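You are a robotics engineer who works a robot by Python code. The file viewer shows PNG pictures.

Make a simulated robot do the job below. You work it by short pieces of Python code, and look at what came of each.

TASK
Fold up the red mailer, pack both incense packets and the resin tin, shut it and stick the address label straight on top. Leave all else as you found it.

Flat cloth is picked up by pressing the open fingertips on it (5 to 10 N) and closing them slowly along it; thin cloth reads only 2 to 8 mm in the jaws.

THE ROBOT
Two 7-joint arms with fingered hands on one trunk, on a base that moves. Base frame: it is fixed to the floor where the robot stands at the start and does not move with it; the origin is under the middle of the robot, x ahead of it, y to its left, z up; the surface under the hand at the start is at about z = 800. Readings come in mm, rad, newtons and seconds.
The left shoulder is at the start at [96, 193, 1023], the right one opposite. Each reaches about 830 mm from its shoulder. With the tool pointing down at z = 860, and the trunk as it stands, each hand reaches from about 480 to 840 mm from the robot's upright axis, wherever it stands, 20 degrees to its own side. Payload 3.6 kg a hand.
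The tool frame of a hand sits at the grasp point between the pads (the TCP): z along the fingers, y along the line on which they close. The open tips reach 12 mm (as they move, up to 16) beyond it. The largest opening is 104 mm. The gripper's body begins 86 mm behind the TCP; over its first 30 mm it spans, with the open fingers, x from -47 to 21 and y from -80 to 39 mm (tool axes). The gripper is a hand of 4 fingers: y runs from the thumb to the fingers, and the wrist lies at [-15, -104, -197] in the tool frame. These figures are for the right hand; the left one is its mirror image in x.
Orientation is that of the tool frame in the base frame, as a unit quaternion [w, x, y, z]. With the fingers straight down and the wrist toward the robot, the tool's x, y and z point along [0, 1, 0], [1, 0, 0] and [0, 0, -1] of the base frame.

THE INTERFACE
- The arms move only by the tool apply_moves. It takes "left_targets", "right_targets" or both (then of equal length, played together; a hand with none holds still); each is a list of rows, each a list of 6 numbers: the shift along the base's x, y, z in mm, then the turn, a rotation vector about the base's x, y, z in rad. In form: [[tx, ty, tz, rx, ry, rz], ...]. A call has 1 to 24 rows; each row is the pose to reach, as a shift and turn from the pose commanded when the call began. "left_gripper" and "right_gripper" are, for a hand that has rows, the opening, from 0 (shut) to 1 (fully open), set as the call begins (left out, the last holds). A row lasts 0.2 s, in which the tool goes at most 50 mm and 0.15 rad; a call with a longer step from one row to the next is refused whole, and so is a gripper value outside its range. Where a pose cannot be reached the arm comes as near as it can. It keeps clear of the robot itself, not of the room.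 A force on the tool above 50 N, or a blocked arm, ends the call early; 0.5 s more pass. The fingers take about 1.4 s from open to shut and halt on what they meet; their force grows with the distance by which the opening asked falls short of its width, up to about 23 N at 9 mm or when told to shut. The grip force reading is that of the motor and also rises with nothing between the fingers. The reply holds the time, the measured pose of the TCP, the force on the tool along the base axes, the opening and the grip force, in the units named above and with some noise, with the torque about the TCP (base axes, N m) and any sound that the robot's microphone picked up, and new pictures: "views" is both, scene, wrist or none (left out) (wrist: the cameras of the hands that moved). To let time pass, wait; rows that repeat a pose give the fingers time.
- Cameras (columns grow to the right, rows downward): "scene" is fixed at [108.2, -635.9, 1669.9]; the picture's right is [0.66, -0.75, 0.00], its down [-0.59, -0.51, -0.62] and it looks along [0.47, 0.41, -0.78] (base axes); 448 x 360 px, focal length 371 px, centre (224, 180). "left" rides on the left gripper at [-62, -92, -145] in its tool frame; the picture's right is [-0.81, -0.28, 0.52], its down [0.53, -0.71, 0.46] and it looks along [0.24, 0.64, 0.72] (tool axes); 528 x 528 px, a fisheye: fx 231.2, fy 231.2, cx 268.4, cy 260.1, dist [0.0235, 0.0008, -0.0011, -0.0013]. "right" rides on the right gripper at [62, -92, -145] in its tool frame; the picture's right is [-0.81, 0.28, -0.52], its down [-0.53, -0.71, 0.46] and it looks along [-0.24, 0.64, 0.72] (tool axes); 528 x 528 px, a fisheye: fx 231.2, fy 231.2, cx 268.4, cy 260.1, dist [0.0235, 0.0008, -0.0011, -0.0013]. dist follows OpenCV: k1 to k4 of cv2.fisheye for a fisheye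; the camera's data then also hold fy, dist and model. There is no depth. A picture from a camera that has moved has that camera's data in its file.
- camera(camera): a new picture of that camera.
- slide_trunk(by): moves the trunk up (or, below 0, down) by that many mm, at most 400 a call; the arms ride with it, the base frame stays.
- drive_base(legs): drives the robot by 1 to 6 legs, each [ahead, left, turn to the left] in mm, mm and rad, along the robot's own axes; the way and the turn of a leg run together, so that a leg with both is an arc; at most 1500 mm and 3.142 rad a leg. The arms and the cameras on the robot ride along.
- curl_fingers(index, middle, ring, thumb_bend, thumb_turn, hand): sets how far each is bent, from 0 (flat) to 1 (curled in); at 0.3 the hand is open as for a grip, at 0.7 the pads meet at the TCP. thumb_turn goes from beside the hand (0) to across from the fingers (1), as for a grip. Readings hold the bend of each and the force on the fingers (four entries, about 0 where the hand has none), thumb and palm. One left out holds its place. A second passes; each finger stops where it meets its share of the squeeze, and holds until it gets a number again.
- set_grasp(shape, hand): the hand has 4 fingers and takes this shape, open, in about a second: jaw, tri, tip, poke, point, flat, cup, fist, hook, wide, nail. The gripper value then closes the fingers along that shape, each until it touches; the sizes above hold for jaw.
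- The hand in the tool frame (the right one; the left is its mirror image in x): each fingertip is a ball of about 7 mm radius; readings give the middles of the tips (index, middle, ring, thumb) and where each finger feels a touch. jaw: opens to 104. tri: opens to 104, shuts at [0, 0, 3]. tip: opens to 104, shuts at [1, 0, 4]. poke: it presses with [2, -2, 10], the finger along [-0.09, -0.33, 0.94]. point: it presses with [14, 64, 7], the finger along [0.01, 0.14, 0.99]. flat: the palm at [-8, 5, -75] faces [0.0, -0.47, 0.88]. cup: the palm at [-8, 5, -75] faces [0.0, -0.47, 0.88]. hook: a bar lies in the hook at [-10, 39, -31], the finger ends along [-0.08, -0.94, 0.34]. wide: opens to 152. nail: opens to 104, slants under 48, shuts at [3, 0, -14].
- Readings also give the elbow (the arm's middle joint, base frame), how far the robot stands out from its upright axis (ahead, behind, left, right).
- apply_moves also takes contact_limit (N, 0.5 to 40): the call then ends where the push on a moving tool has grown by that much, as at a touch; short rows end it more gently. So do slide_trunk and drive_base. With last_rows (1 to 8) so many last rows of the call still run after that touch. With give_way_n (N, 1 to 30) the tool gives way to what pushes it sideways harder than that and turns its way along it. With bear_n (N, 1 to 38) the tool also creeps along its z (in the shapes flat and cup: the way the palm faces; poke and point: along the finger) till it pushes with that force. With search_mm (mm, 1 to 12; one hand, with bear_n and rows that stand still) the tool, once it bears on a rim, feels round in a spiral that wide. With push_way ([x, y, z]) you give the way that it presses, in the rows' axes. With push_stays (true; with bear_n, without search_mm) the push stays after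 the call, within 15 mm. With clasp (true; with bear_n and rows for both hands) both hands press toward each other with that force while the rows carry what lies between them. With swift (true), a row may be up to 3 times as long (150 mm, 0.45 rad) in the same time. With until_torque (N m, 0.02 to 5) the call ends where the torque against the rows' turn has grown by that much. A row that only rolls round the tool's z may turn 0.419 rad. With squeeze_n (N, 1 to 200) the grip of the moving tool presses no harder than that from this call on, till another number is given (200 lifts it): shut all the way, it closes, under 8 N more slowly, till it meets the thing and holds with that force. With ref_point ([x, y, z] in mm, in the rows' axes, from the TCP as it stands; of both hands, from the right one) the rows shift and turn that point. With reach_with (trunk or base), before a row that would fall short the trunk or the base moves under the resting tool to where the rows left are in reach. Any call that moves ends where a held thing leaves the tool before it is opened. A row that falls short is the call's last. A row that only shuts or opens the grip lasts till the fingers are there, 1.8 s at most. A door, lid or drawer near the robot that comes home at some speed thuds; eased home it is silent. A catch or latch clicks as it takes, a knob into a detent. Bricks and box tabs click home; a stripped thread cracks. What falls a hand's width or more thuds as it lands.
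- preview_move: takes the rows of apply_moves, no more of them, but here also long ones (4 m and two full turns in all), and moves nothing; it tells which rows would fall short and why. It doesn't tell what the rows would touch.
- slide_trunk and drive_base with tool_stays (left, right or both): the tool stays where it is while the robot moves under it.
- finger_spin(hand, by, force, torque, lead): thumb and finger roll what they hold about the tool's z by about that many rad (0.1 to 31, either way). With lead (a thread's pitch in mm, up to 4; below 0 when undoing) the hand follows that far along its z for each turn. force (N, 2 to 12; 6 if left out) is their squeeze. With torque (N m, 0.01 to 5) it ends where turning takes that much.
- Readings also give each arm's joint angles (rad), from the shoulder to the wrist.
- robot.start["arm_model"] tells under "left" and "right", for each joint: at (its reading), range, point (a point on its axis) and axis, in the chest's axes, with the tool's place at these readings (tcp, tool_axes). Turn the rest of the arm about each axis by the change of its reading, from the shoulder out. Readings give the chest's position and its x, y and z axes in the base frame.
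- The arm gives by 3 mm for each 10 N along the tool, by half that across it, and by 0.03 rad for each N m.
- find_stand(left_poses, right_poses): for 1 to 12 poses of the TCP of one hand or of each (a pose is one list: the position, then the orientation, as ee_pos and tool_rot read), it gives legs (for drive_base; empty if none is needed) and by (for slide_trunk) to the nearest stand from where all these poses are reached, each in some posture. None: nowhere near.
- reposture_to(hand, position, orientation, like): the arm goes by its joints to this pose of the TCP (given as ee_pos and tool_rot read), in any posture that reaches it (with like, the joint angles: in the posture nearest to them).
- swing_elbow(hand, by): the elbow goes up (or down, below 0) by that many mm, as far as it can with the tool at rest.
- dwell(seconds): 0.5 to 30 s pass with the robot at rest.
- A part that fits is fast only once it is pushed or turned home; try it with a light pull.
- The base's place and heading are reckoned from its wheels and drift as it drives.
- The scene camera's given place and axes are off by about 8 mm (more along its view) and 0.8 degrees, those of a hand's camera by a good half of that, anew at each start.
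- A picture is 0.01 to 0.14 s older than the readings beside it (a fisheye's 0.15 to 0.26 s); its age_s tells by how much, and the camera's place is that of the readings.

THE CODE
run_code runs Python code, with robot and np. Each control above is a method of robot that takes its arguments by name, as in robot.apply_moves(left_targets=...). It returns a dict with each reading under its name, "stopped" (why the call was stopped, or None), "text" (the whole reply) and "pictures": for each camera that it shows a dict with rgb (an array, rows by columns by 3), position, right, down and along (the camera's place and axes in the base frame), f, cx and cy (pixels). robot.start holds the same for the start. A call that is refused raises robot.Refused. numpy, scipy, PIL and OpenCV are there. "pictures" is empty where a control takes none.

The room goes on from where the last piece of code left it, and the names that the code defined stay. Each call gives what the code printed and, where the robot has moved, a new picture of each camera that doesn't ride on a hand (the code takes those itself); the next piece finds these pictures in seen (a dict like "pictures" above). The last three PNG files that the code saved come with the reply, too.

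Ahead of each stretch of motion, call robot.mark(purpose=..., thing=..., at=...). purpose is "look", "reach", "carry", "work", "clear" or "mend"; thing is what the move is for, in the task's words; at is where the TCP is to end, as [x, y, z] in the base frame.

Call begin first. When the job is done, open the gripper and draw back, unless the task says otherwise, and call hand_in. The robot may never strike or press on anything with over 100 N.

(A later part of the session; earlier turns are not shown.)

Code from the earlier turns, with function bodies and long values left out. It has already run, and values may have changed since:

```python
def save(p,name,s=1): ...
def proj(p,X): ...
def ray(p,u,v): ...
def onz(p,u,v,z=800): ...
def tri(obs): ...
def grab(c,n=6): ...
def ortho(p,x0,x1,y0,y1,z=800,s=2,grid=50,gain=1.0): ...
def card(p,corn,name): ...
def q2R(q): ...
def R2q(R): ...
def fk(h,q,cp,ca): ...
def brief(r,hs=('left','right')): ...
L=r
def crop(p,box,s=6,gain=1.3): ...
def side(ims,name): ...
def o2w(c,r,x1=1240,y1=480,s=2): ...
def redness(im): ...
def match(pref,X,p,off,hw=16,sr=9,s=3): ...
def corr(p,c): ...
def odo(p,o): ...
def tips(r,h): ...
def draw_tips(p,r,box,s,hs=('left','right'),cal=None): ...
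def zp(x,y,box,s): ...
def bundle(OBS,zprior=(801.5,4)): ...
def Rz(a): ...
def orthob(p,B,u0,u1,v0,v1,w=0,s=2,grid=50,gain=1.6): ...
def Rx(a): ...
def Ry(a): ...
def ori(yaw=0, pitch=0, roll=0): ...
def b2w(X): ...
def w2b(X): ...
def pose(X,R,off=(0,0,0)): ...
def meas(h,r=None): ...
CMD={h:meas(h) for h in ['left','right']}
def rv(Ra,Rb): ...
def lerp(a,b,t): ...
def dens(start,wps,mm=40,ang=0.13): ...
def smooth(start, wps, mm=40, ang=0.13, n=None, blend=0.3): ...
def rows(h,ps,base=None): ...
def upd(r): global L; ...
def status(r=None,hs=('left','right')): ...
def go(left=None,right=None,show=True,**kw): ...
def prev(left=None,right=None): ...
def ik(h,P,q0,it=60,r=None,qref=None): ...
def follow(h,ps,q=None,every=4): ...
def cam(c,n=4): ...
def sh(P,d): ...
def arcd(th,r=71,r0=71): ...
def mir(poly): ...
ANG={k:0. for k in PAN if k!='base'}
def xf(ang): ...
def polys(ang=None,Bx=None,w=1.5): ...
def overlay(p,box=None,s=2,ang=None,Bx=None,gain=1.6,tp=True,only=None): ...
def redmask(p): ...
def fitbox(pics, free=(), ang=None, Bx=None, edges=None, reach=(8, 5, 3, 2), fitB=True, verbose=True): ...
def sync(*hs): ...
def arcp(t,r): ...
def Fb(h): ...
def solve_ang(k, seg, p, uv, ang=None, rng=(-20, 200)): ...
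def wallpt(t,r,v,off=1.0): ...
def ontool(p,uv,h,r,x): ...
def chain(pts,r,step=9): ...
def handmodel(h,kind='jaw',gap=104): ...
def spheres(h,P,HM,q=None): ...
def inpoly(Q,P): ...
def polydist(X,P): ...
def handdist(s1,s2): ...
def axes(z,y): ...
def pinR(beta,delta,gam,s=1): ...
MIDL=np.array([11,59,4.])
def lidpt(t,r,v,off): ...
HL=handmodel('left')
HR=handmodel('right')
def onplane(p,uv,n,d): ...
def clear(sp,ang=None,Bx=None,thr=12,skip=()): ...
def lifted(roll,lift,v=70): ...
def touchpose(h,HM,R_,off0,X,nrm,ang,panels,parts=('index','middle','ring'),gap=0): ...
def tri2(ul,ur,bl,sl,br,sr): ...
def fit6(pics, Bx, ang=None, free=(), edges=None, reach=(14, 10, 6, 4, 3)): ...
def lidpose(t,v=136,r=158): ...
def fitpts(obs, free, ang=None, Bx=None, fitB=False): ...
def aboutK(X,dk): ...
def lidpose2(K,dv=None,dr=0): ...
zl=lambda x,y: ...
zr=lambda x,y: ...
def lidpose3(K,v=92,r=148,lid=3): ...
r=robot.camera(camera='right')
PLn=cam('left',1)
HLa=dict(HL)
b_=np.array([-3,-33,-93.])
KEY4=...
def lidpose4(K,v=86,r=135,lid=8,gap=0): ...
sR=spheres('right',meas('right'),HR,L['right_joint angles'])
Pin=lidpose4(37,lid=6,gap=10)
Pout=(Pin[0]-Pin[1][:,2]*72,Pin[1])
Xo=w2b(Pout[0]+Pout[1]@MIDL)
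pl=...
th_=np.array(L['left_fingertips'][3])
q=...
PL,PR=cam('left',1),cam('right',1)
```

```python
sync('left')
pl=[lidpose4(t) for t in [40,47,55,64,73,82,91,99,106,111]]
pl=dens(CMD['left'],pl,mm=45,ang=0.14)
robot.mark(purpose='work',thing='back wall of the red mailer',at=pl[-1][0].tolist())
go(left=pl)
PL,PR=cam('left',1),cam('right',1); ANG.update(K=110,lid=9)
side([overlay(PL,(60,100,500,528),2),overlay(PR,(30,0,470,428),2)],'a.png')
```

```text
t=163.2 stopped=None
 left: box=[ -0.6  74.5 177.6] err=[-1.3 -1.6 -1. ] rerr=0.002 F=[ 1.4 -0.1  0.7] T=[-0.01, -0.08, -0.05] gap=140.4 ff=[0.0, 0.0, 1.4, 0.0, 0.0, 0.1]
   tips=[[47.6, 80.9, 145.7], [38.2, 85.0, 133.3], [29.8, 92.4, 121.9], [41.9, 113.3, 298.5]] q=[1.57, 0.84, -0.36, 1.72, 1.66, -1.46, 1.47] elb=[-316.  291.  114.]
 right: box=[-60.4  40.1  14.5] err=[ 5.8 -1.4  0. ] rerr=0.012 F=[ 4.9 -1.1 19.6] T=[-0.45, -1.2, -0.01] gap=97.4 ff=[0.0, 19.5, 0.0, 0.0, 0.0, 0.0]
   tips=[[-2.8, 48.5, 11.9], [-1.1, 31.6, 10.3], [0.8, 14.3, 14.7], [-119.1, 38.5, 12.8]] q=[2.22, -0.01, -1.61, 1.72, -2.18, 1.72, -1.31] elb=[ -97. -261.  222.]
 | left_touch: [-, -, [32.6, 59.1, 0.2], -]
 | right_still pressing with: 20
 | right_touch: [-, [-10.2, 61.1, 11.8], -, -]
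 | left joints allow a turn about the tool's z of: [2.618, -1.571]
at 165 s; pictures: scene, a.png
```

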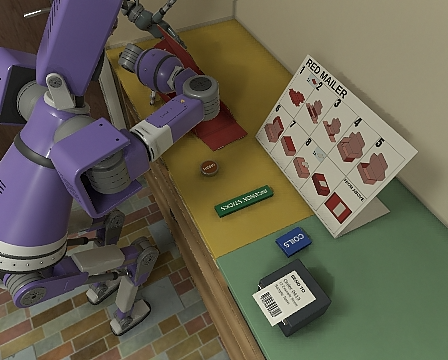

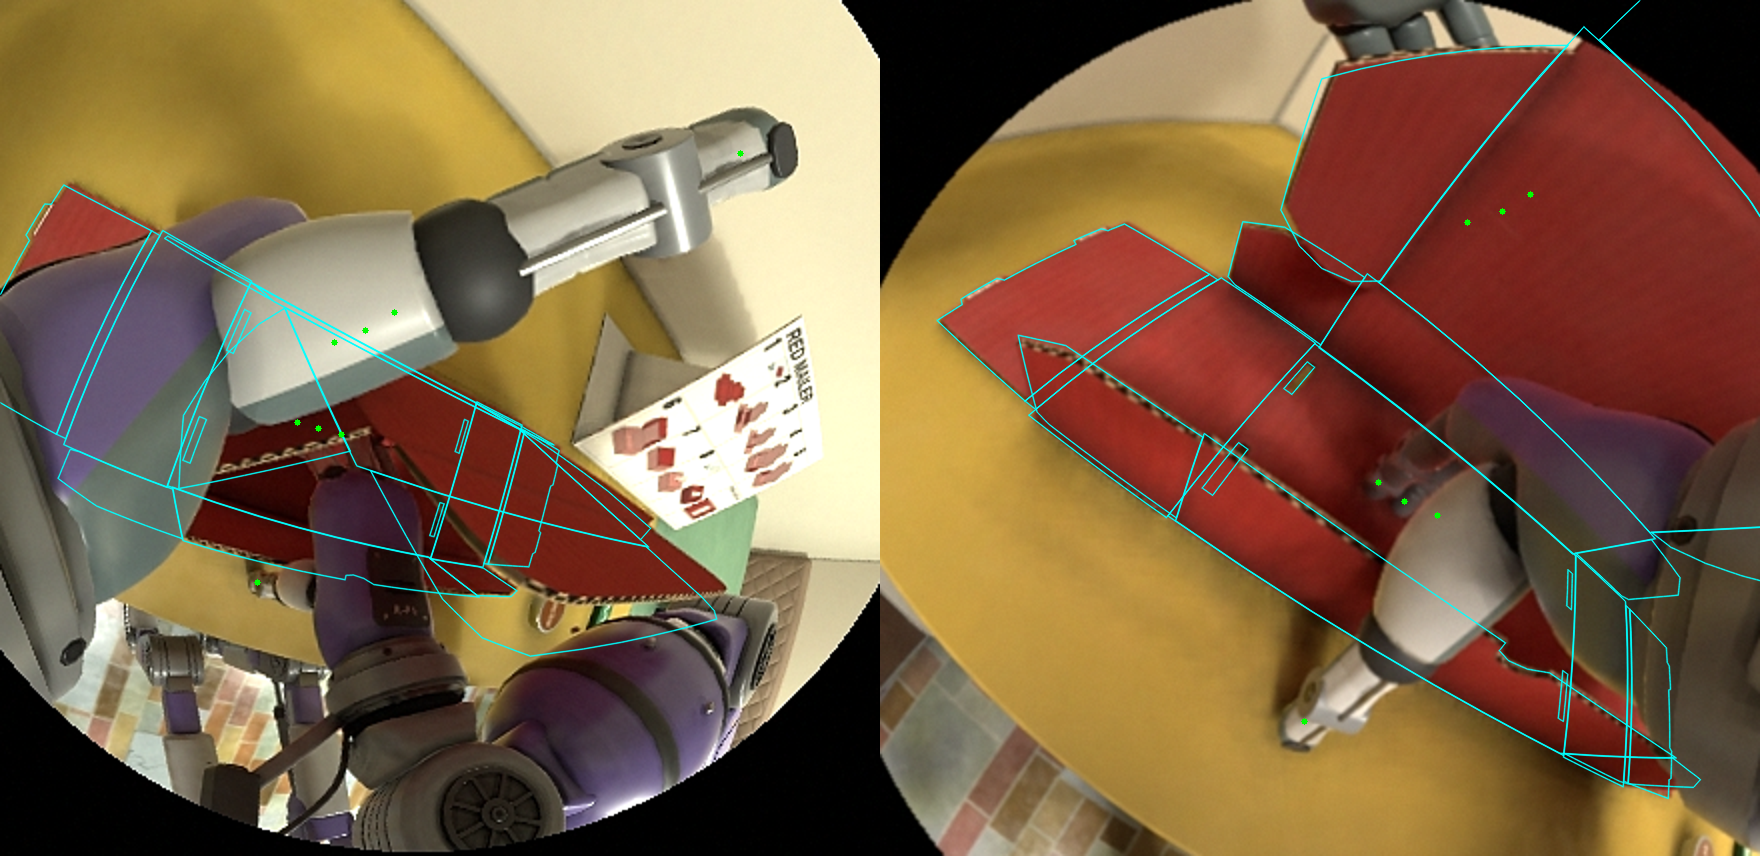

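```python
sync()
c=CMD['right']
pr=smooth(c,[pose([-76,34,50],ori(2,2)),pose([-102,5,95],ori(10,5)),pose([-105,-125,102],ori(28,3)),pose([-70,-240,110],ori(40,5))],mm=28)
pl=[lidpose4(t) for t in [113,115,116]]
q=np.array(L['right_joint angles']); sL=spheres('left',pl[-1],HLa); A=dict(ANG,K=114,lid=8)
for P in pr:
    q,e,er,pts=ik('right',P,q); sp=spheres('right',P,HR,q); print(q.round(2),round(e),clear(sp,A),handdist(sp,sL))
print(clear(sp,dict(ANG,K=147,lid=8)),'|',clear(sp,dict(ANG,K=130,lid=8))); prev(right=pr)
```

```text
[ 2.26 -0.01 -1.58  1.78 -2.16  1.77 -1.29] 0 forearm-tuck:-1 (60, 'index', 'ring')
[ 2.3   0.02 -1.55  1.86 -2.14  1.8  -1.28] 0 forearm-tuck:9 (68, 'index', 'ring')
[ 2.33  0.06 -1.51  1.96 -2.12  1.82 -1.3 ] 0  (78, 'index', 'ring')
[ 2.35  0.15 -1.48  2.07 -2.1   1.81 -1.34] 0  (93, 'index', 'ring')
[ 2.35  0.25 -1.46  2.18 -2.09  1.78 -1.39] 0  (112, 'index', 'ring')
[ 2.35  0.36 -1.44  2.27 -2.07  1.74 -1.47] 0  (132, 'index', 'middle')
[ 2.34  0.48 -1.42  2.35 -2.05  1.68 -1.55] 0  (152, 'index', 'middle')
[ 2.33  0.6  -1.39  2.41 -2.03  1.62 -1.65] 0  (172, 'index', 'middle')
[ 2.32  0.73 -1.37  2.45 -2.    1.55 -1.77] 0  (192, 'index', 'middle')
[ 2.3   0.86 -1.34  2.48 -1.97  1.47 -1.9 ] 0 ring-dR:9 (212, 'index', 'middle')
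[ 2.28  0.99 -1.32  2.48 -1.93  1.38 -2.05] 0 middle-dR:10 ring-dR:12 (232, 'index', 'middle')
[ 2.27  1.12 -1.3   2.47 -1.87  1.29 -2.21] 0  (253, 'index', 'middle')
[ 2.25  1.23 -1.29  2.45 -1.8   1.21 -2.38] 0  (273, 'index', 'index')
 | 
every row is in reach
right fingertips at the last pose, as now bent (base frame): [[739.0, -17.0, 899.0], [749.0, -32.0, 898.0], [757.0, -46.0, 902.0], [638.0, -75.0, 895.0]]
at 166 s; pictures: scene
```

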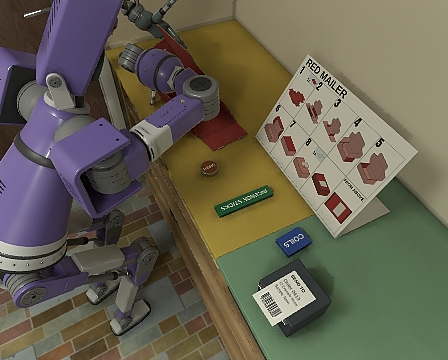

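```python
CMD['right']=(CMD['right'][0]-[0,0,9],CMD['right'][1])
robot.mark(purpose='clear',thing='base of the red mailer',at=pr[-1][0].tolist())
go(left=[lidpose4(112),lidpose4(114),lidpose4(116)],right=pr)
PL,PR,PS=cam('left',1),cam('right',1),cam('scene',2); ANG.update(K=113,lid=8)
a,b=fitbox([PL,PR,PS],reach=(8,6,4,3,2),edges=['base','IL','IR','SL','SR','F','eFL','eFR'])
side([overlay(PS,(110,10,290,190),4.5,Bx=b),overlay(PR,(30,0,470,428),2,Bx=b)],'a.png')
```

```text
t=169.4 stopped=None
 left: box=[-12.3  75.2 173.8] err=[0.2 0.9 0.8] rerr=0.012 F=[ 0.5  0.9 -0.8] T=[0.01, -0.01, -0.02] gap=140.4 ff=[0.3, 0.0, 0.1, 0.0, 0.1, 0.1]
   tips=[[36.8, 83.2, 143.6], [27.7, 87.8, 131.1], [18.5, 96.8, 119.2], [26.8, 108.0, 297.6]] q=[1.55, 0.89, -0.37, 1.79, 1.66, -1.44, 1.47] elb=[-328.  295.  117.]
 right: box=[ -76.8 -238.9  108.7] err=[-6.8  1.1 -1.3] rerr=0.046 F=[-0.1  0.1 -0.4] T=[-0.03, 0.0, 0.01] gap=97.9 ff=[0.1, 0.1, 0.0, 0.1, 0.1, 0.0]
   tips=[[-36.7, -196.6, 108.9], [-25.3, -210.1, 107.1], [-12.8, -221.3, 112.0], [-122.1, -278.7, 104.2]] q=[2.34, 1.22, -1.36, 2.45, -1.76, 1.23, -2.37] elb=[-218. -599.  245.]
 | left joints allow a turn about the tool's z of: [2.618, -1.745]
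 | right joints allow a turn about the tool's z of: [0.349, -0.349]
n [29, 19, 24] med 0.82 B [819.1141 160.9839 800.      -0.179 ] {}
at 169 s; pictures: scene, a.png
```

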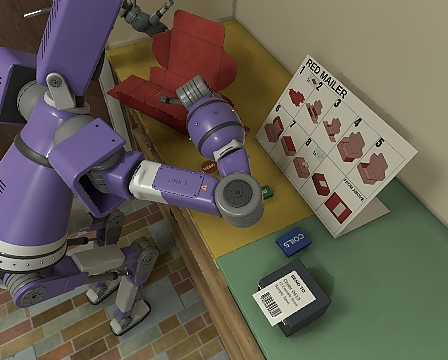

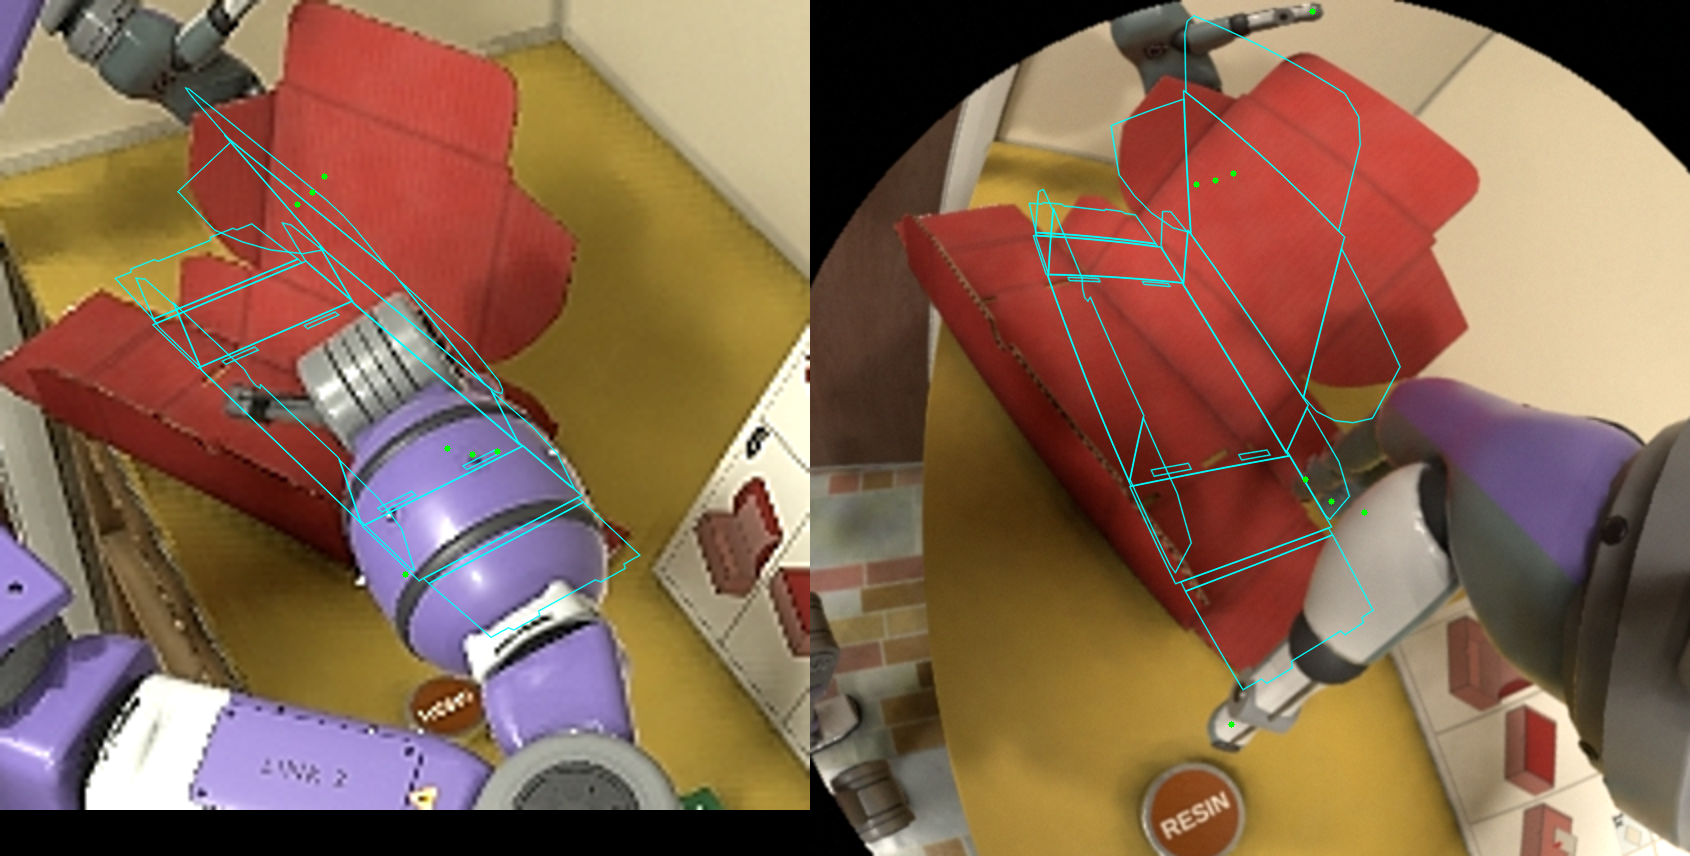

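```python
PL,PR,PS=cam('left',3),cam('right',3),cam('scene',4)
zs=lambda x,y: zp(x,y,(110,10),4.5); zr=lambda x,y: zp(x-810,y,(30,0),2)
a,b=fitpts([(PS,'IL',(68.2,263.5),zs(103,291)),(PS,'eKL',(127.5,183),zs(180,257)),(PS,'lid',(293.5,-106),zs(513,175)),(PS,'dR',(263,-167),zs(577,243)),(PS,'dL',(263,167),zs(195,116)),
  (PR,'IL',(68.2,263.5),zr(1022,207)),(PR,'IR',(-68.2,-263.5),zr(1240,672)),(PR,'dR',(263,-167),zr(1468,326)),(PR,'lid',(293.5,-106),zr(1437,240)),(PR,'dL',(263,167),zr(1163,76)),(PR,'IL',(-68.2,263.5),zr(895,229))],['K','lid','dL'],dict(ANG,K=55,lid=7),np.array([750,150,800,0.05]),fitB=True)
a,b=fitbox([PL,PR,PS],free=['K','lid'],ang=a,Bx=b,reach=(4,3,2))
ANG.update(a); B=b
overlay(PR,(0,0,528,528),2).save('right.png'); overlay(PL,(0,0,528,528),2).save('left.png'); overlay(PS,(80,0,300,200),5).save('scene.png')
PP=polys(); dep=lambda X: X@[0.931,-0.366,0]-518
print({k:dep(PP[k]).round(0) for k in ['base','IL','IR','SL']}); status()
print(dep(np.array([[694.2,344.3,0],[426.5,-328.4,0]])), dep(onz(PR,*zr(925,600))),dep(onz(PR,*zr(950,800))),dep(onz(PR,*zr(935,400))))
```

```text
{'K': 59.7, 'lid': 15.3, 'dL': 57.2} [750.277 174.898 800.      0.1  ] [-0.7 -3.2  1.9 -2.7 -1.1 -3.  -1.3 -2.1  0.4 -2.5 -1.  -4.2  7.1 12.1 -5.3 -3.6 -4.4 -3.7  2.1  1.9  3.8 -7.9]
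n [88, 197, 214] med 0.25 B [746.6451 157.5146 800.       0.1402] {'K': np.float64(71.5), 'lid': np.float64(0.8)}
{'base': array([112.,  -3., 127., 242.]), 'IL': array([-39., -70., -56., -57., -37., -33.,  12.,  12.,  32.,  36.,  49.,  86.]), 'IR': array([278., 309., 295., 296., 276., 272., 227., 227., 207., 203., 190., 153.]), 'SL': array([ -4., -39.,  93., 128.])}
t=169.4 stopped=None
 left: box=[ 89.6  74.4 173.8] err=[0.6 0.8 0.8] rerr=0.012 F=[ 0.8  0.7 -0.8] T=[0.01, -0.01, -0.02] gap=140.4 ff=[0.3, 0.0, 0.1, 0.0, 0.1, 0.1]
   tips=[[138.3, 63.9, 143.6], [131.5, 71.6, 131.1], [126.2, 83.3, 119.2], [138.0, 90.7, 297.6]] q=[1.55, 0.89, -0.37, 1.79, 1.66, -1.44, 1.47] elb=[-125.  394.  117.]
 right: box=[ -84.6 -194.9  108.7] err=[-6.   3.5 -1.3] rerr=0.046 F=[-0.1  0.1 -0.4] T=[-0.03, 0.0, 0.01] gap=97.9 ff=[0.1, 0.1, 0.0, 0.1, 0.1, 0.0]
   tips=[[-31.9, -170.0, 108.9], [-26.1, -186.7, 107.1], [-18.6, -201.7, 112.0], [-141.3, -215.5, 104.2]] q=[2.34, 1.22, -1.36, 2.45, -1.76, 1.23, -2.37] elb=[-347. -479.  245.]
 | left joints allow a turn about the tool's z of: [2.618, -1.745]
 | right joints allow a turn about the tool's z of: [0.349, -0.349]
[ 2.2864 -0.7341] 2.781654140495789 -2.0281457742216844 7.191745507373184
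at 169 s; pictures: right.png, left.png, scene.png
```

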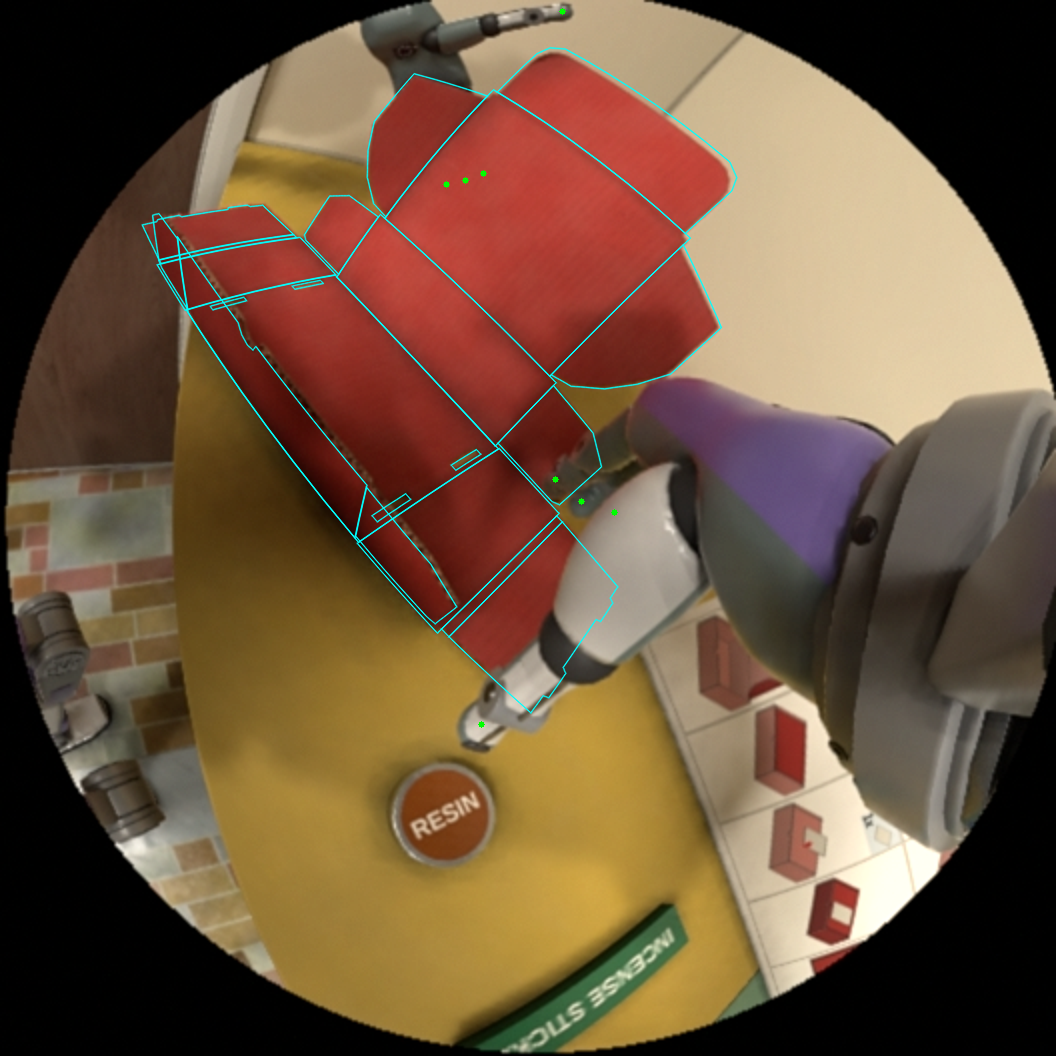

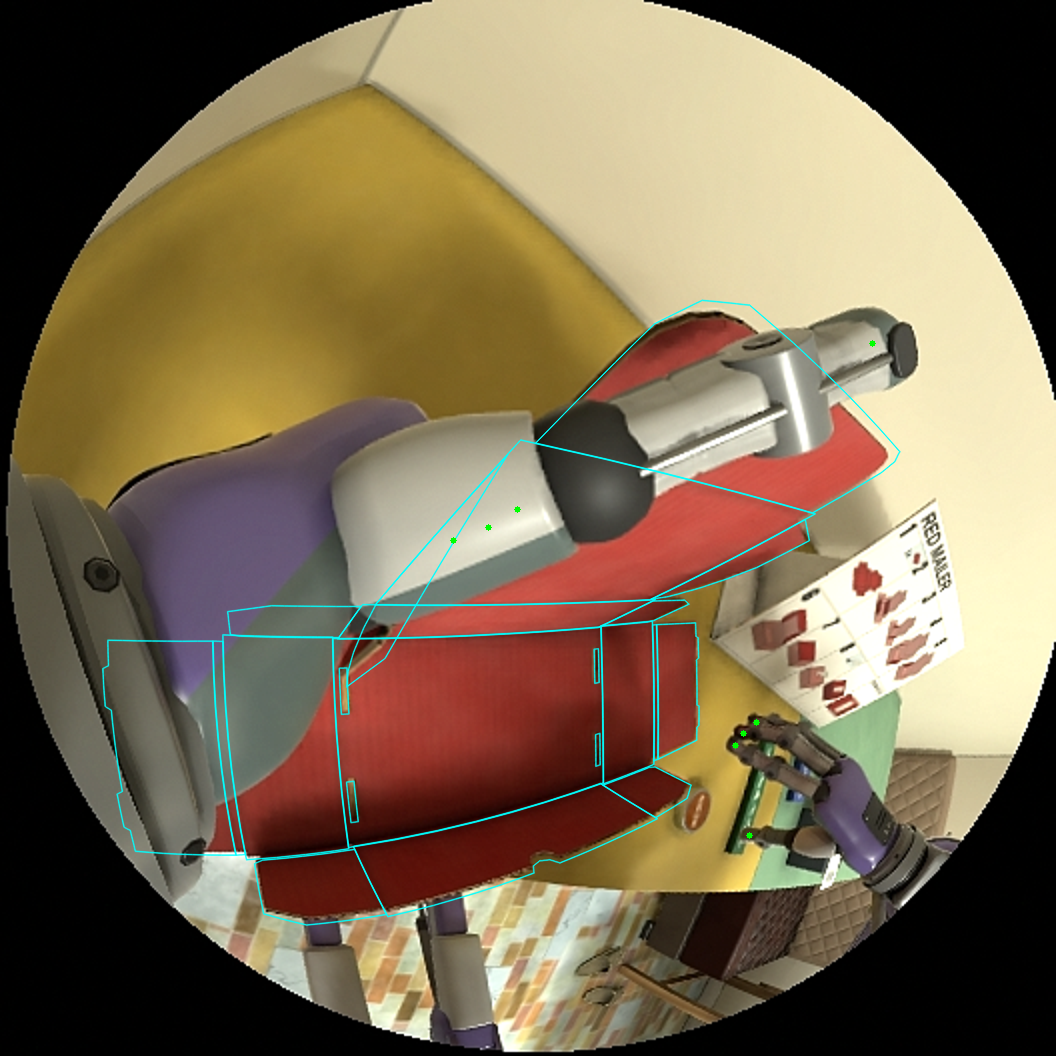

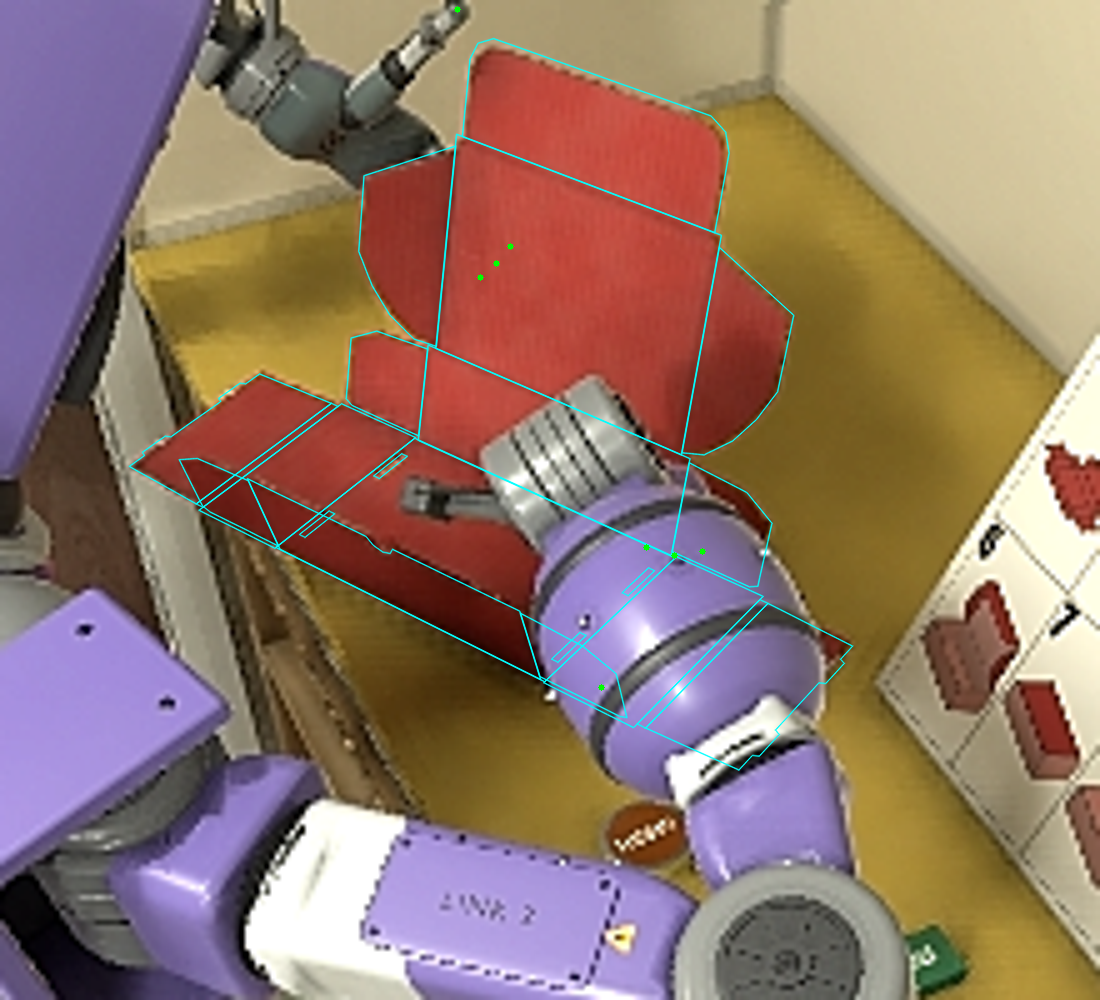

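```python
robot.mark(purpose='mend',thing='red mailer: stand taller for the nearer blank',at=L['right_ee_pos'])
r=upd(robot.slide_trunk(by=120,tool_stays='both')); status(); sync()
print(r['chest position'],r['chest axes'],r['trunk travel left (down, up)'])
for h in ['left','right']: print(h,fk(h,L[h+'_joint angles'],np.array(L['chest position']),L['chest axes'])[2][1].round(0))
PL,PR,PS=cam('left',2),cam('right',2),cam('scene',3)
a,b=fitbox([PL,PR,PS],free=['K','lid'],reach=(6,4,3,2)); ANG.update(a); B=b
```

```text
t=171.8 stopped=None
 left: box=[ 89.5  74.1 173.8] err=[0.4 0.5 0.8] rerr=0.012 F=[-0.3 -0.2 -1.1] T=[-0.02, 0.03, 0.01] gap=140.4 ff=[0.2, 0.1, 0.0, 0.0, 0.0, 0.1]
   tips=[[138.0, 63.5, 143.4], [131.2, 71.2, 131.0], [126.0, 82.9, 119.1], [138.2, 90.2, 297.5]] q=[1.21, 0.86, -0.42, 1.72, 1.58, -1.25, 1.26] elb=[-171.  399.  186.]
 right: box=[ -84.9 -194.5  108.3] err=[-6.3  3.9 -1.7] rerr=0.046 F=[-0.1  0.4  0. ] T=[-0.02, 0.0, 0.03] gap=97.9 ff=[0.0, 0.0, 0.1, 0.0, 0.0, 0.1]
   tips=[[-32.2, -169.6, 108.5], [-26.4, -186.3, 106.7], [-18.9, -201.3, 111.6], [-141.6, -215.0, 103.8]] q=[2.03, 1.21, -1.63, 2.41, -2.18, 1.0, -2.3] elb=[-366. -477.  324.]
[325.3, 118.9, 1145.6] [[0.8599, -0.0535, -0.5077], [0.0621, 0.9981, 0.0], [0.5067, -0.0315, 0.8615]] [-370.0, 167.0]
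left [ 354.  310. 1135.]
right [ 331.  -74. 1135.]
n [89, 194, 214] med 0.37 B [744.9008 157.2189 800.       0.1503] {'K': np.float64(70.0), 'lid': np.float64(2.5)}
at 172 s; pictures: scene
```

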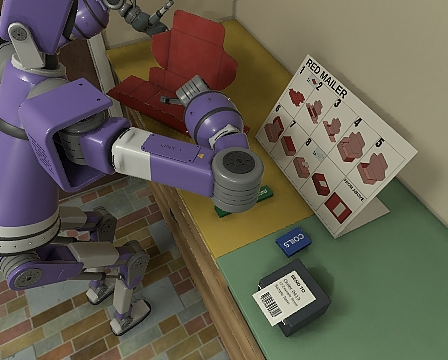

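```python
holdW=pose([-5,-230,12],ori(24,2))
pr=smooth(CMD['right'],[pose([-30,-225,60],ori(22,2)),(holdW[0]+[0,0,2],holdW[1])],mm=25)
q=np.array(L['right_joint angles'])
for P in pr:
    q,e,er,pts=ik('right',P,q); sp=spheres('right',P,HR,q); print(q.round(2),round(e),clear(sp))
sR=sp
for t in [100,115,130,140,148]: print(t,clear(sR,dict(ANG,K=t,lid=6),skip=['IR','PR','SR']))
KEY4=np.array([(70,20,18,38),(85,12,18,40),(100,4,20,42),(115,-4,26,44),(130,-12,32,46),(145,-18,38,48),(160,-20,40,48)])
q=np.array(L['left_joint angles'])
for t in [72,80,90,100,110,125,135,145,150]:
    P=lidpose4(t,v=76,lid=6); q,e,er,pts=ik('left',P,q); A=dict(ANG,K=t,lid=6); sp=spheres('left',P,HLa,q)
    print(t,q.round(2),round(e),'tip',w2b(P[0]+P[1]@MIDL).round(0),'elb',pts[3].round(0),clear(sp,A),handdist(sp,sR))
print(np.degrees(np.linalg.norm(rv(CMD['left'][1],lidpose4(72)[1]))))
```

```text
[ 2.01  1.18 -1.65  2.33 -2.18  0.94 -2.35] 0 
[ 1.99  1.16 -1.67  2.25 -2.17  0.88 -2.42] 0 
[ 1.97  1.14 -1.68  2.17 -2.15  0.82 -2.49] 0 
[ 1.95  1.11 -1.7   2.09 -2.13  0.77 -2.55] 0 
[ 1.92  1.07 -1.72  2.02 -2.13  0.72 -2.59] 0 
[ 1.89  1.04 -1.73  1.95 -2.13  0.66 -2.63] 0 index-table:5 index-SR:9 index-PR:5 index-IR:3 middle-table:4 middle-IR:2 ring-table:8 ring-IR:6 thumb-table:2 thumb-IR:0
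100 index-table:5 middle-table:4 ring-table:8 thumb-table:2
115 index-table:5 middle-table:4 ring-table:8 thumb-table:2
130 index-table:5 middle-table:4 ring-table:8 thumb-table:2
140 index-table:5 index-eKR:11 middle-table:4 ring-table:8 thumb-table:2
148 index-table:5 index-eKR:10 middle-table:4 ring-table:8 thumb-table:2
72 [ 1.01  0.84 -0.45  2.19  0.68 -1.15  2.32] 0 tip [140.  76. 123.] elb [491. 527. 955.] index-lid:0 index-dL:0 middle-lid:10 middle-dL:6 ring-lid:2 ring-dL:1 palm-dL:-10 (292, 'ring', 'index')
80 [ 0.99  0.91 -0.41  2.24  0.8  -1.14  2.3 ] 0 tip [118.  76. 132.] elb [482. 541. 967.] index-lid:4 index-dL:4 middle-lid:11 middle-dL:11 ring-lid:0 ring-dL:0 thumb-tuck:6 palm-dL:-5 (288, 'ring', 'index')
90 [ 0.97  0.98 -0.38  2.29  0.94 -1.12  2.25] 0 tip [ 91.  76. 137.] elb [472. 557. 981.] index-lid:11 index-dL:11 ring-lid:0 ring-dL:0 thumb-tuck:7 thenar-tuck:8 palm-dL:4 (282, 'middle', 'palm')
100 [ 0.95  1.04 -0.35  2.32  1.07 -1.12  2.19] 0 tip [ 67.  76. 138.] elb [463. 568. 995.] ring-lid:0 ring-dL:2 (276, 'middle', 'palm')
110 [ 0.99  1.08 -0.37  2.35  1.16 -1.17  2.13] 0 tip [ 43.  76. 135.] elb [ 465.  573. 1006.] ring-lid:0 ring-dL:4 (271, 'index', 'palm')
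125 [ 1.04  1.09 -0.42  2.4   1.23 -1.27  2.06] 0 tip [ 10.  76. 122.] elb [ 469.  575. 1014.] ring-lid:0 ring-dL:8 (264, 'index', 'palm')
135 [ 1.06  1.09 -0.47  2.43  1.23 -1.34  2.04] 0 tip [-11.  76. 108.] elb [ 473.  573. 1013.] middle-lid:12 ring-lid:0 ring-dL:8 (261, 'index', 'palm')
145 [ 1.08  1.06 -0.53  2.46  1.19 -1.4   2.03] 0 tip [-29.  76.  90.] elb [ 477.  569. 1008.] middle-lid:10 ring-lid:0 ring-dL:8 (260, 'index', 'palm')
150 [ 1.05  1.07 -0.55  2.48  1.16 -1.39  2.03] 0 tip [-37.  76.  80.] elb [ 473.  570. 1006.] middle-lid:10 ring-lid:0 ring-dL:8 (254, 'thumb', 'cam')
39.91586041327052
at 172 s; pictures: none, as the robot has not moved
```

```python
KEY4=np.array([(70,-21,20,40),(100,-22,22,42),(115,-24,27,43),(130,-26,32,44),(145,-28,37,44),(160,-28,40,44)])
q=np.array(L['left_joint angles'])
for t in [72,80,90,100,110,125,135,145,150]:
    P=lidpose4(t,v=74,lid=5); q,e,er,pts=ik('left',P,q); A=dict(ANG,K=t,lid=6); sp=spheres('left',P,HLa,q)
    print(t,q.round(2),round(e),'tip',w2b(P[0]+P[1]@MIDL).round(0),'elb',pts[3].round(0),clear(sp,A),handdist(sp,sR))
print(np.degrees(np.linalg.norm(rv(CMD['left'][1],lidpose4(72)[1]))))
robot.mark(purpose='reach',thing='right wing of the red mailer, to hold it down',at=holdW[0].tolist())
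go(right=pr,right_gripper=1.0,show=False)
go(right=[CMD['right']]*4,bear_n=20,push_stays=True)
PL,PR,PS=cam('left',1),cam('right',1),cam('scene',2)
a,b=fitbox([PL,PR,PS],free=['K','lid'],reach=(6,4,3,2)); ANG.update(a); B=b
```

```text
72 [ 1.25  0.87 -0.45  1.73  1.57 -1.31  1.4 ] 0 tip [125.  74. 127.] elb [527. 530. 994.] index-lid:11 index-dL:11 middle-lid:6 ring-lid:1 ring-dL:8 thumb-tuck:1 (287, 'index', 'index')
80 [ 1.23  0.9  -0.44  1.8   1.58 -1.32  1.45] 0 tip [108.  74. 133.] elb [520. 537. 997.] middle-lid:8 ring-lid:1 ring-dL:9 thumb-tuck:9 thenar-tuck:11 (282, 'index', 'index')
90 [ 1.2   0.94 -0.42  1.9   1.58 -1.32  1.52] 0 tip [ 87.  74. 137.] elb [ 510.  546. 1000.] middle-lid:9 ring-lid:1 ring-dL:9 (276, 'index', 'palm')
100 [ 1.16  0.98 -0.4   1.99  1.58 -1.3   1.58] 0 tip [ 64.  74. 137.] elb [ 499.  555. 1004.] middle-lid:11 ring-lid:1 ring-dL:10 (270, 'index', 'palm')
110 [ 1.16  1.01 -0.42  2.08  1.55 -1.33  1.64] 0 tip [ 42.  74. 134.] elb [ 494.  561. 1009.] middle-lid:12 ring-lid:1 ring-dL:10 (265, 'index', 'palm')
125 [ 1.14  1.05 -0.45  2.22  1.49 -1.36  1.73] 0 tip [  9.  74. 121.] elb [ 487.  567. 1014.] middle-lid:12 ring-lid:1 ring-dL:10 (259, 'index', 'palm')
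135 [ 1.12  1.07 -0.48  2.3   1.42 -1.37  1.77] 0 tip [-12.  74. 107.] elb [ 483.  569. 1014.] middle-lid:11 ring-lid:1 ring-dL:10 (257, 'index', 'palm')
145 [ 1.1   1.07 -0.52  2.37  1.34 -1.38  1.81] 0 tip [-29.  74.  89.] elb [ 479.  570. 1012.] middle-lid:10 ring-lid:1 ring-dL:10 (257, 'index', 'palm')
150 [ 1.07  1.08 -0.53  2.4   1.3  -1.37  1.82] 0 tip [-37.  74.  80.] elb [ 475.  571. 1010.] middle-lid:10 ring-lid:1 ring-dL:10 (250, 'thumb', 'cam')
7.40149602824862
t=174.9 stopped=None
 left: box=[ 90.9  73.4 175.2] err=[-1.1  0.2  1.4] rerr=0.003 F=[ 0.8  0.3 -0.1] T=[0.0, 0.02, -0.03] gap=140.4 ff=[0.5, 0.1, 0.0, 0.1, 0.1, 0.1]
   tips=[[139.4, 62.3, 145.0], [132.7, 70.0, 132.5], [127.6, 81.8, 120.6], [139.5, 89.1, 299.0]] q=[1.2, 0.86, -0.42, 1.72, 1.58, -1.25, 1.25] elb=[-163.  402.  188.]
 right: box=[  -4.2 -229.3   11.4] err=[0. 0. 0.] rerr=0.000 F=[-2.9  0.2 19.3] T=[-0.21, 0.12, -0.08] gap=96.9 ff=[0.0, 9.3, 0.0, 0.0, 11.2, 0.0]
   tips=[[46.1, -199.7, 11.7], [52.5, -216.6, 10.1], [62.2, -230.0, 14.9], [-60.8, -254.2, 8.2]] q=[1.86, 1.03, -1.72, 1.93, -2.15, 0.65, -2.63] elb=[-323. -452.  292.]
 | left_mean force: [0.21, 0.03, 0.12]
 | left_touch: [[-8.5, 32.8, -42.9], -, -, -]
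 | right_mean force: [-1.62, -0.66, 13.81]
 | right_still pressing with: 20
 | right_touch: [-, [-9.5, 59.6, 12.1], -, [0.4, -63.3, 5.4]]
 | right joints allow a turn about the tool's z of: [5.934, -0.175]
n [52, 179, 193] med 0.37 B [743.1058 156.5587 800.       0.1594] {'K': np.float64(69.5), 'lid': np.float64(2.2)}
at 175 s; pictures: scene
```

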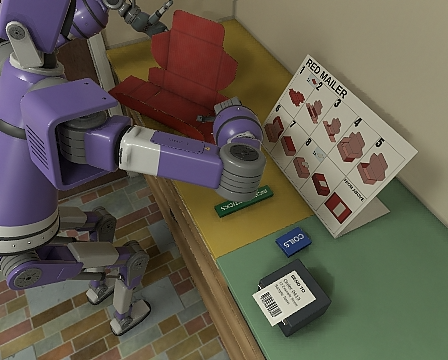

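```python
sync('left')
pl=dens(CMD['left'],[lidpose4(t,v=74,lid=5) for t in [75,83,92,101,110,118,125,131,136]],mm=45,ang=0.14)
robot.mark(purpose='work',thing='back wall of the red mailer',at=pl[-1][0].tolist())
go(left=pl)
PL,PR,PS=cam('left',1),cam('right',1),cam('scene',2); ANG.update(K=134,lid=7)
a,b=fitbox([PL,PR,PS],reach=(6,4,3,2),edges=['base','IL','IR','SL','SR','F','eFL','eFR'])
side([overlay(PS,(100,10,280,190),4.5,Bx=b),overlay(PR,(30,0,470,428),2,Bx=b)],'a.png')
```

```text
t=177.3 stopped=None
 left: box=[-52.   65.2 151.4] err=[-0.1  0.9  0.7] rerr=0.009 F=[ 1.7 -0.3  0.8] T=[0.04, -0.13, -0.07] gap=140.4 ff=[0.0, 0.0, 1.4, 0.0, 0.1, 0.0]
   tips=[[-5.8, 64.3, 116.0], [-13.4, 75.2, 106.8], [-18.0, 88.1, 97.7], [5.4, 45.5, 270.7]] q=[1.09, 1.07, -0.47, 2.32, 1.4, -1.36, 1.78] elb=[-194.  451.  214.]
 right: box=[  -5.  -230.2   12.3] err=[-0.6 -1.3  0.9] rerr=0.012 F=[-4.4 -0.8 21.2] T=[-0.26, 0.4, 0.19] gap=95.0 ff=[0.0, 7.2, 0.0, 0.1, 13.8, 0.0]
   tips=[[45.3, -200.7, 12.0], [55.6, -215.0, 10.9], [61.4, -231.1, 15.3], [-61.2, -255.1, 10.3]] q=[1.87, 1.03, -1.72, 1.93, -2.13, 0.66, -2.65] elb=[-326. -449.  290.]
 | left_touch: [-, -, [30.6, 66.2, 6.3], -]
 | right_still pressing with: 20
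 | right_touch: [-, [-7.8, 63.9, 11.3], -, [2.0, -66.8, 6.6]]
 | left joints allow a turn about the tool's z of: [4.363, -1.571]
n [24, 106, 117] med 0.41 B [739.4005 159.3206 800.       0.1697] {}
at 180 s; pictures: scene, a.png
```

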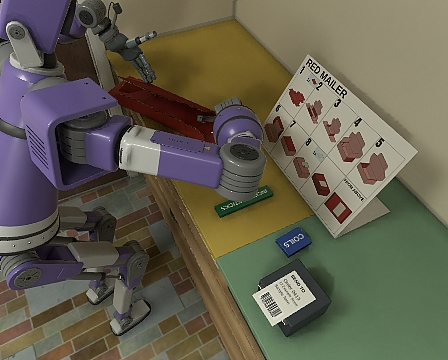

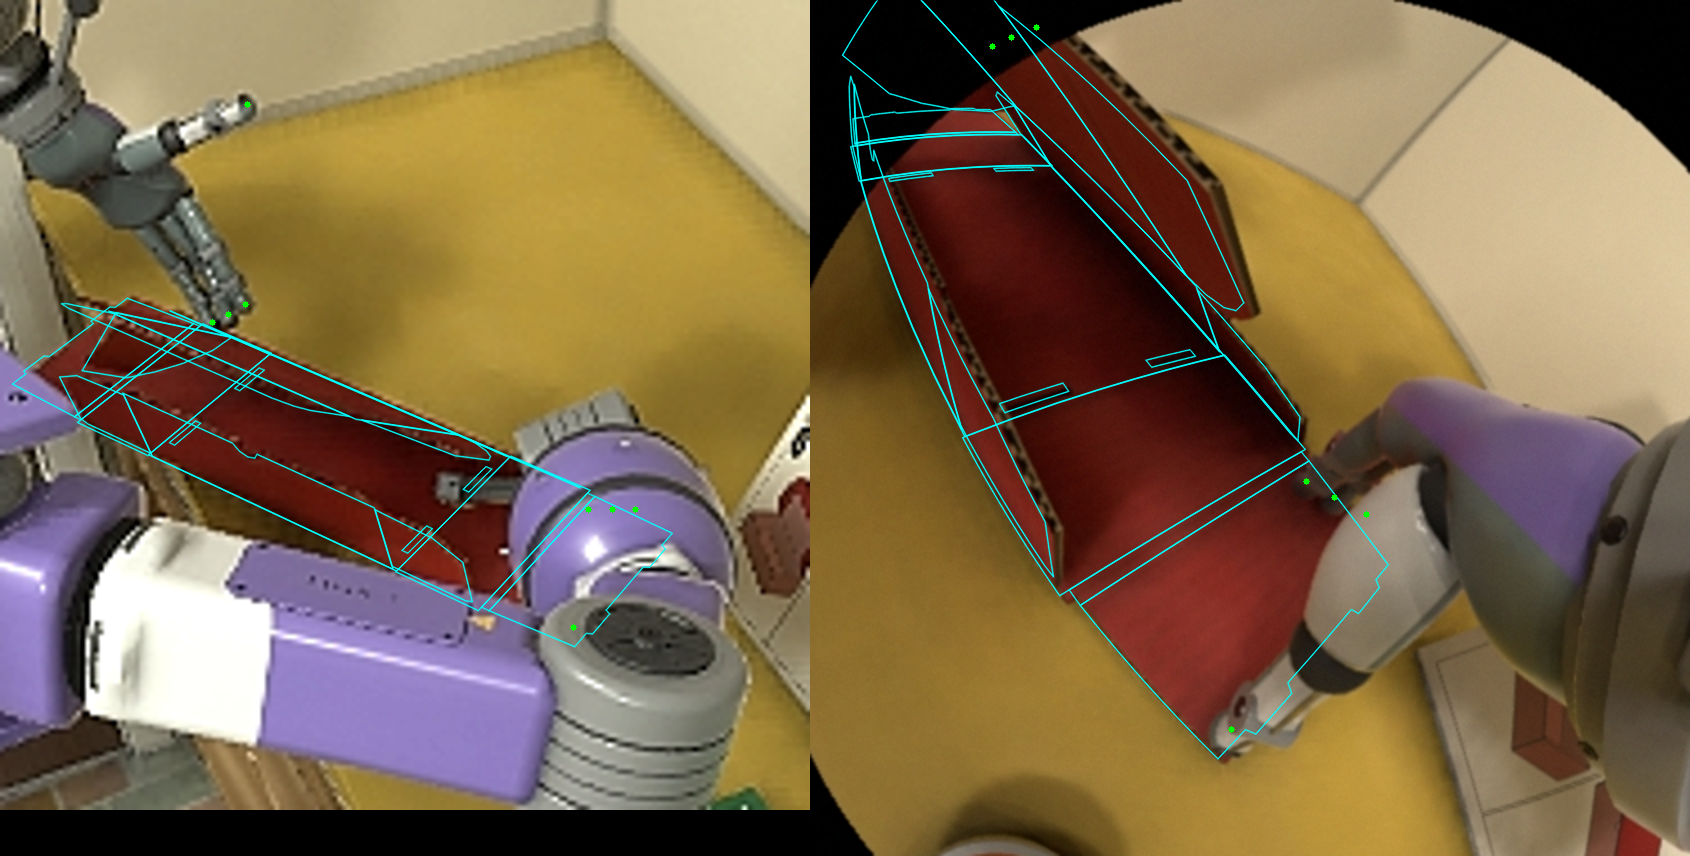

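```python
B=b
for ts in [[139,143,147],[150],[153]]:
    go(left=[lidpose4(t,v=74,lid=5) for t in ts],show=False); f=sum(L['left_finger forces']); print(ts[-1],L['left_finger forces'],Fb('left').round(1))
    if f>2.6: break
PR=cam('right',1); ANG.update(K=146,lid=10); overlay(PR,(30,0,470,428),2).save('a.png')
pl=dens(CMD['left'],[lidpose4(t,v=74,lid=5) for t in [142,132,120,108,96,85,75,66]],mm=45,ang=0.14)
robot.mark(purpose='clear',thing='back wall of the red mailer',at=pl[-1][0].tolist())
go(left=pl)
PL,PR,PS=cam('left',1),cam('right',1),cam('scene',2); ANG.update(K=70,lid=6)
a,b=fitbox([PL,PR,PS],free=['K','lid'],reach=(10,6,4,3,2))
side([overlay(PS,(100,0,280,180),4.5,a,b),overlay(PR,(30,0,470,428),2,a,b)],'b.png')
```

```text
147 [0.1, 0.1, 5.3, 0.0, 0.0, 0.1] [ 3.8 -0.3  4. ]
t=186.6 stopped=None
 left: box=[ 99.6  75.8 168. ] err=[ 0.5  1.6 -1.5] rerr=0.008 F=[-0.2  0.8 -0.2] T=[0.0, 0.01, 0.01] gap=140.4 ff=[0.1, 0.0, 0.1, 0.0, 0.0, 0.0]
   tips=[[145.0, 68.2, 132.3], [136.7, 76.0, 121.0], [129.5, 86.4, 109.6], [160.6, 89.8, 286.4]] q=[1.22, 0.87, -0.44, 1.71, 1.56, -1.3, 1.38] elb=[-149.  403.  193.]
 right: box=[  -3.  -232.9   13.1] err=[ 0.6 -0.7  1.7] rerr=0.012 F=[-1.5 -1.  19.9] T=[-0.21, 0.24, 0.22] gap=94.9 ff=[0.1, 8.3, 0.0, 0.1, 11.9, 0.0]
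   tips=[[47.5, -203.7, 13.3], [55.3, -219.4, 11.8], [63.4, -234.1, 16.5], [-60.0, -257.6, 10.1]] q=[1.87, 1.03, -1.72, 1.93, -2.14, 0.65, -2.65] elb=[-324. -447.  294.]
 | right_still pressing with: 20
 | right_touch: [-, [-7.6, 61.7, 12.1], -, [2.8, -68.0, 6.0]]
 | left joints allow a turn about the tool's z of: [2.443, -1.571]
n [61, 102, 172] med 0.37 B [738.158  156.2621 800.       0.1619] {'K': np.float64(74.3), 'lid': np.float64(8.5)}
at 189 s; pictures: scene, a.png, b.png
```

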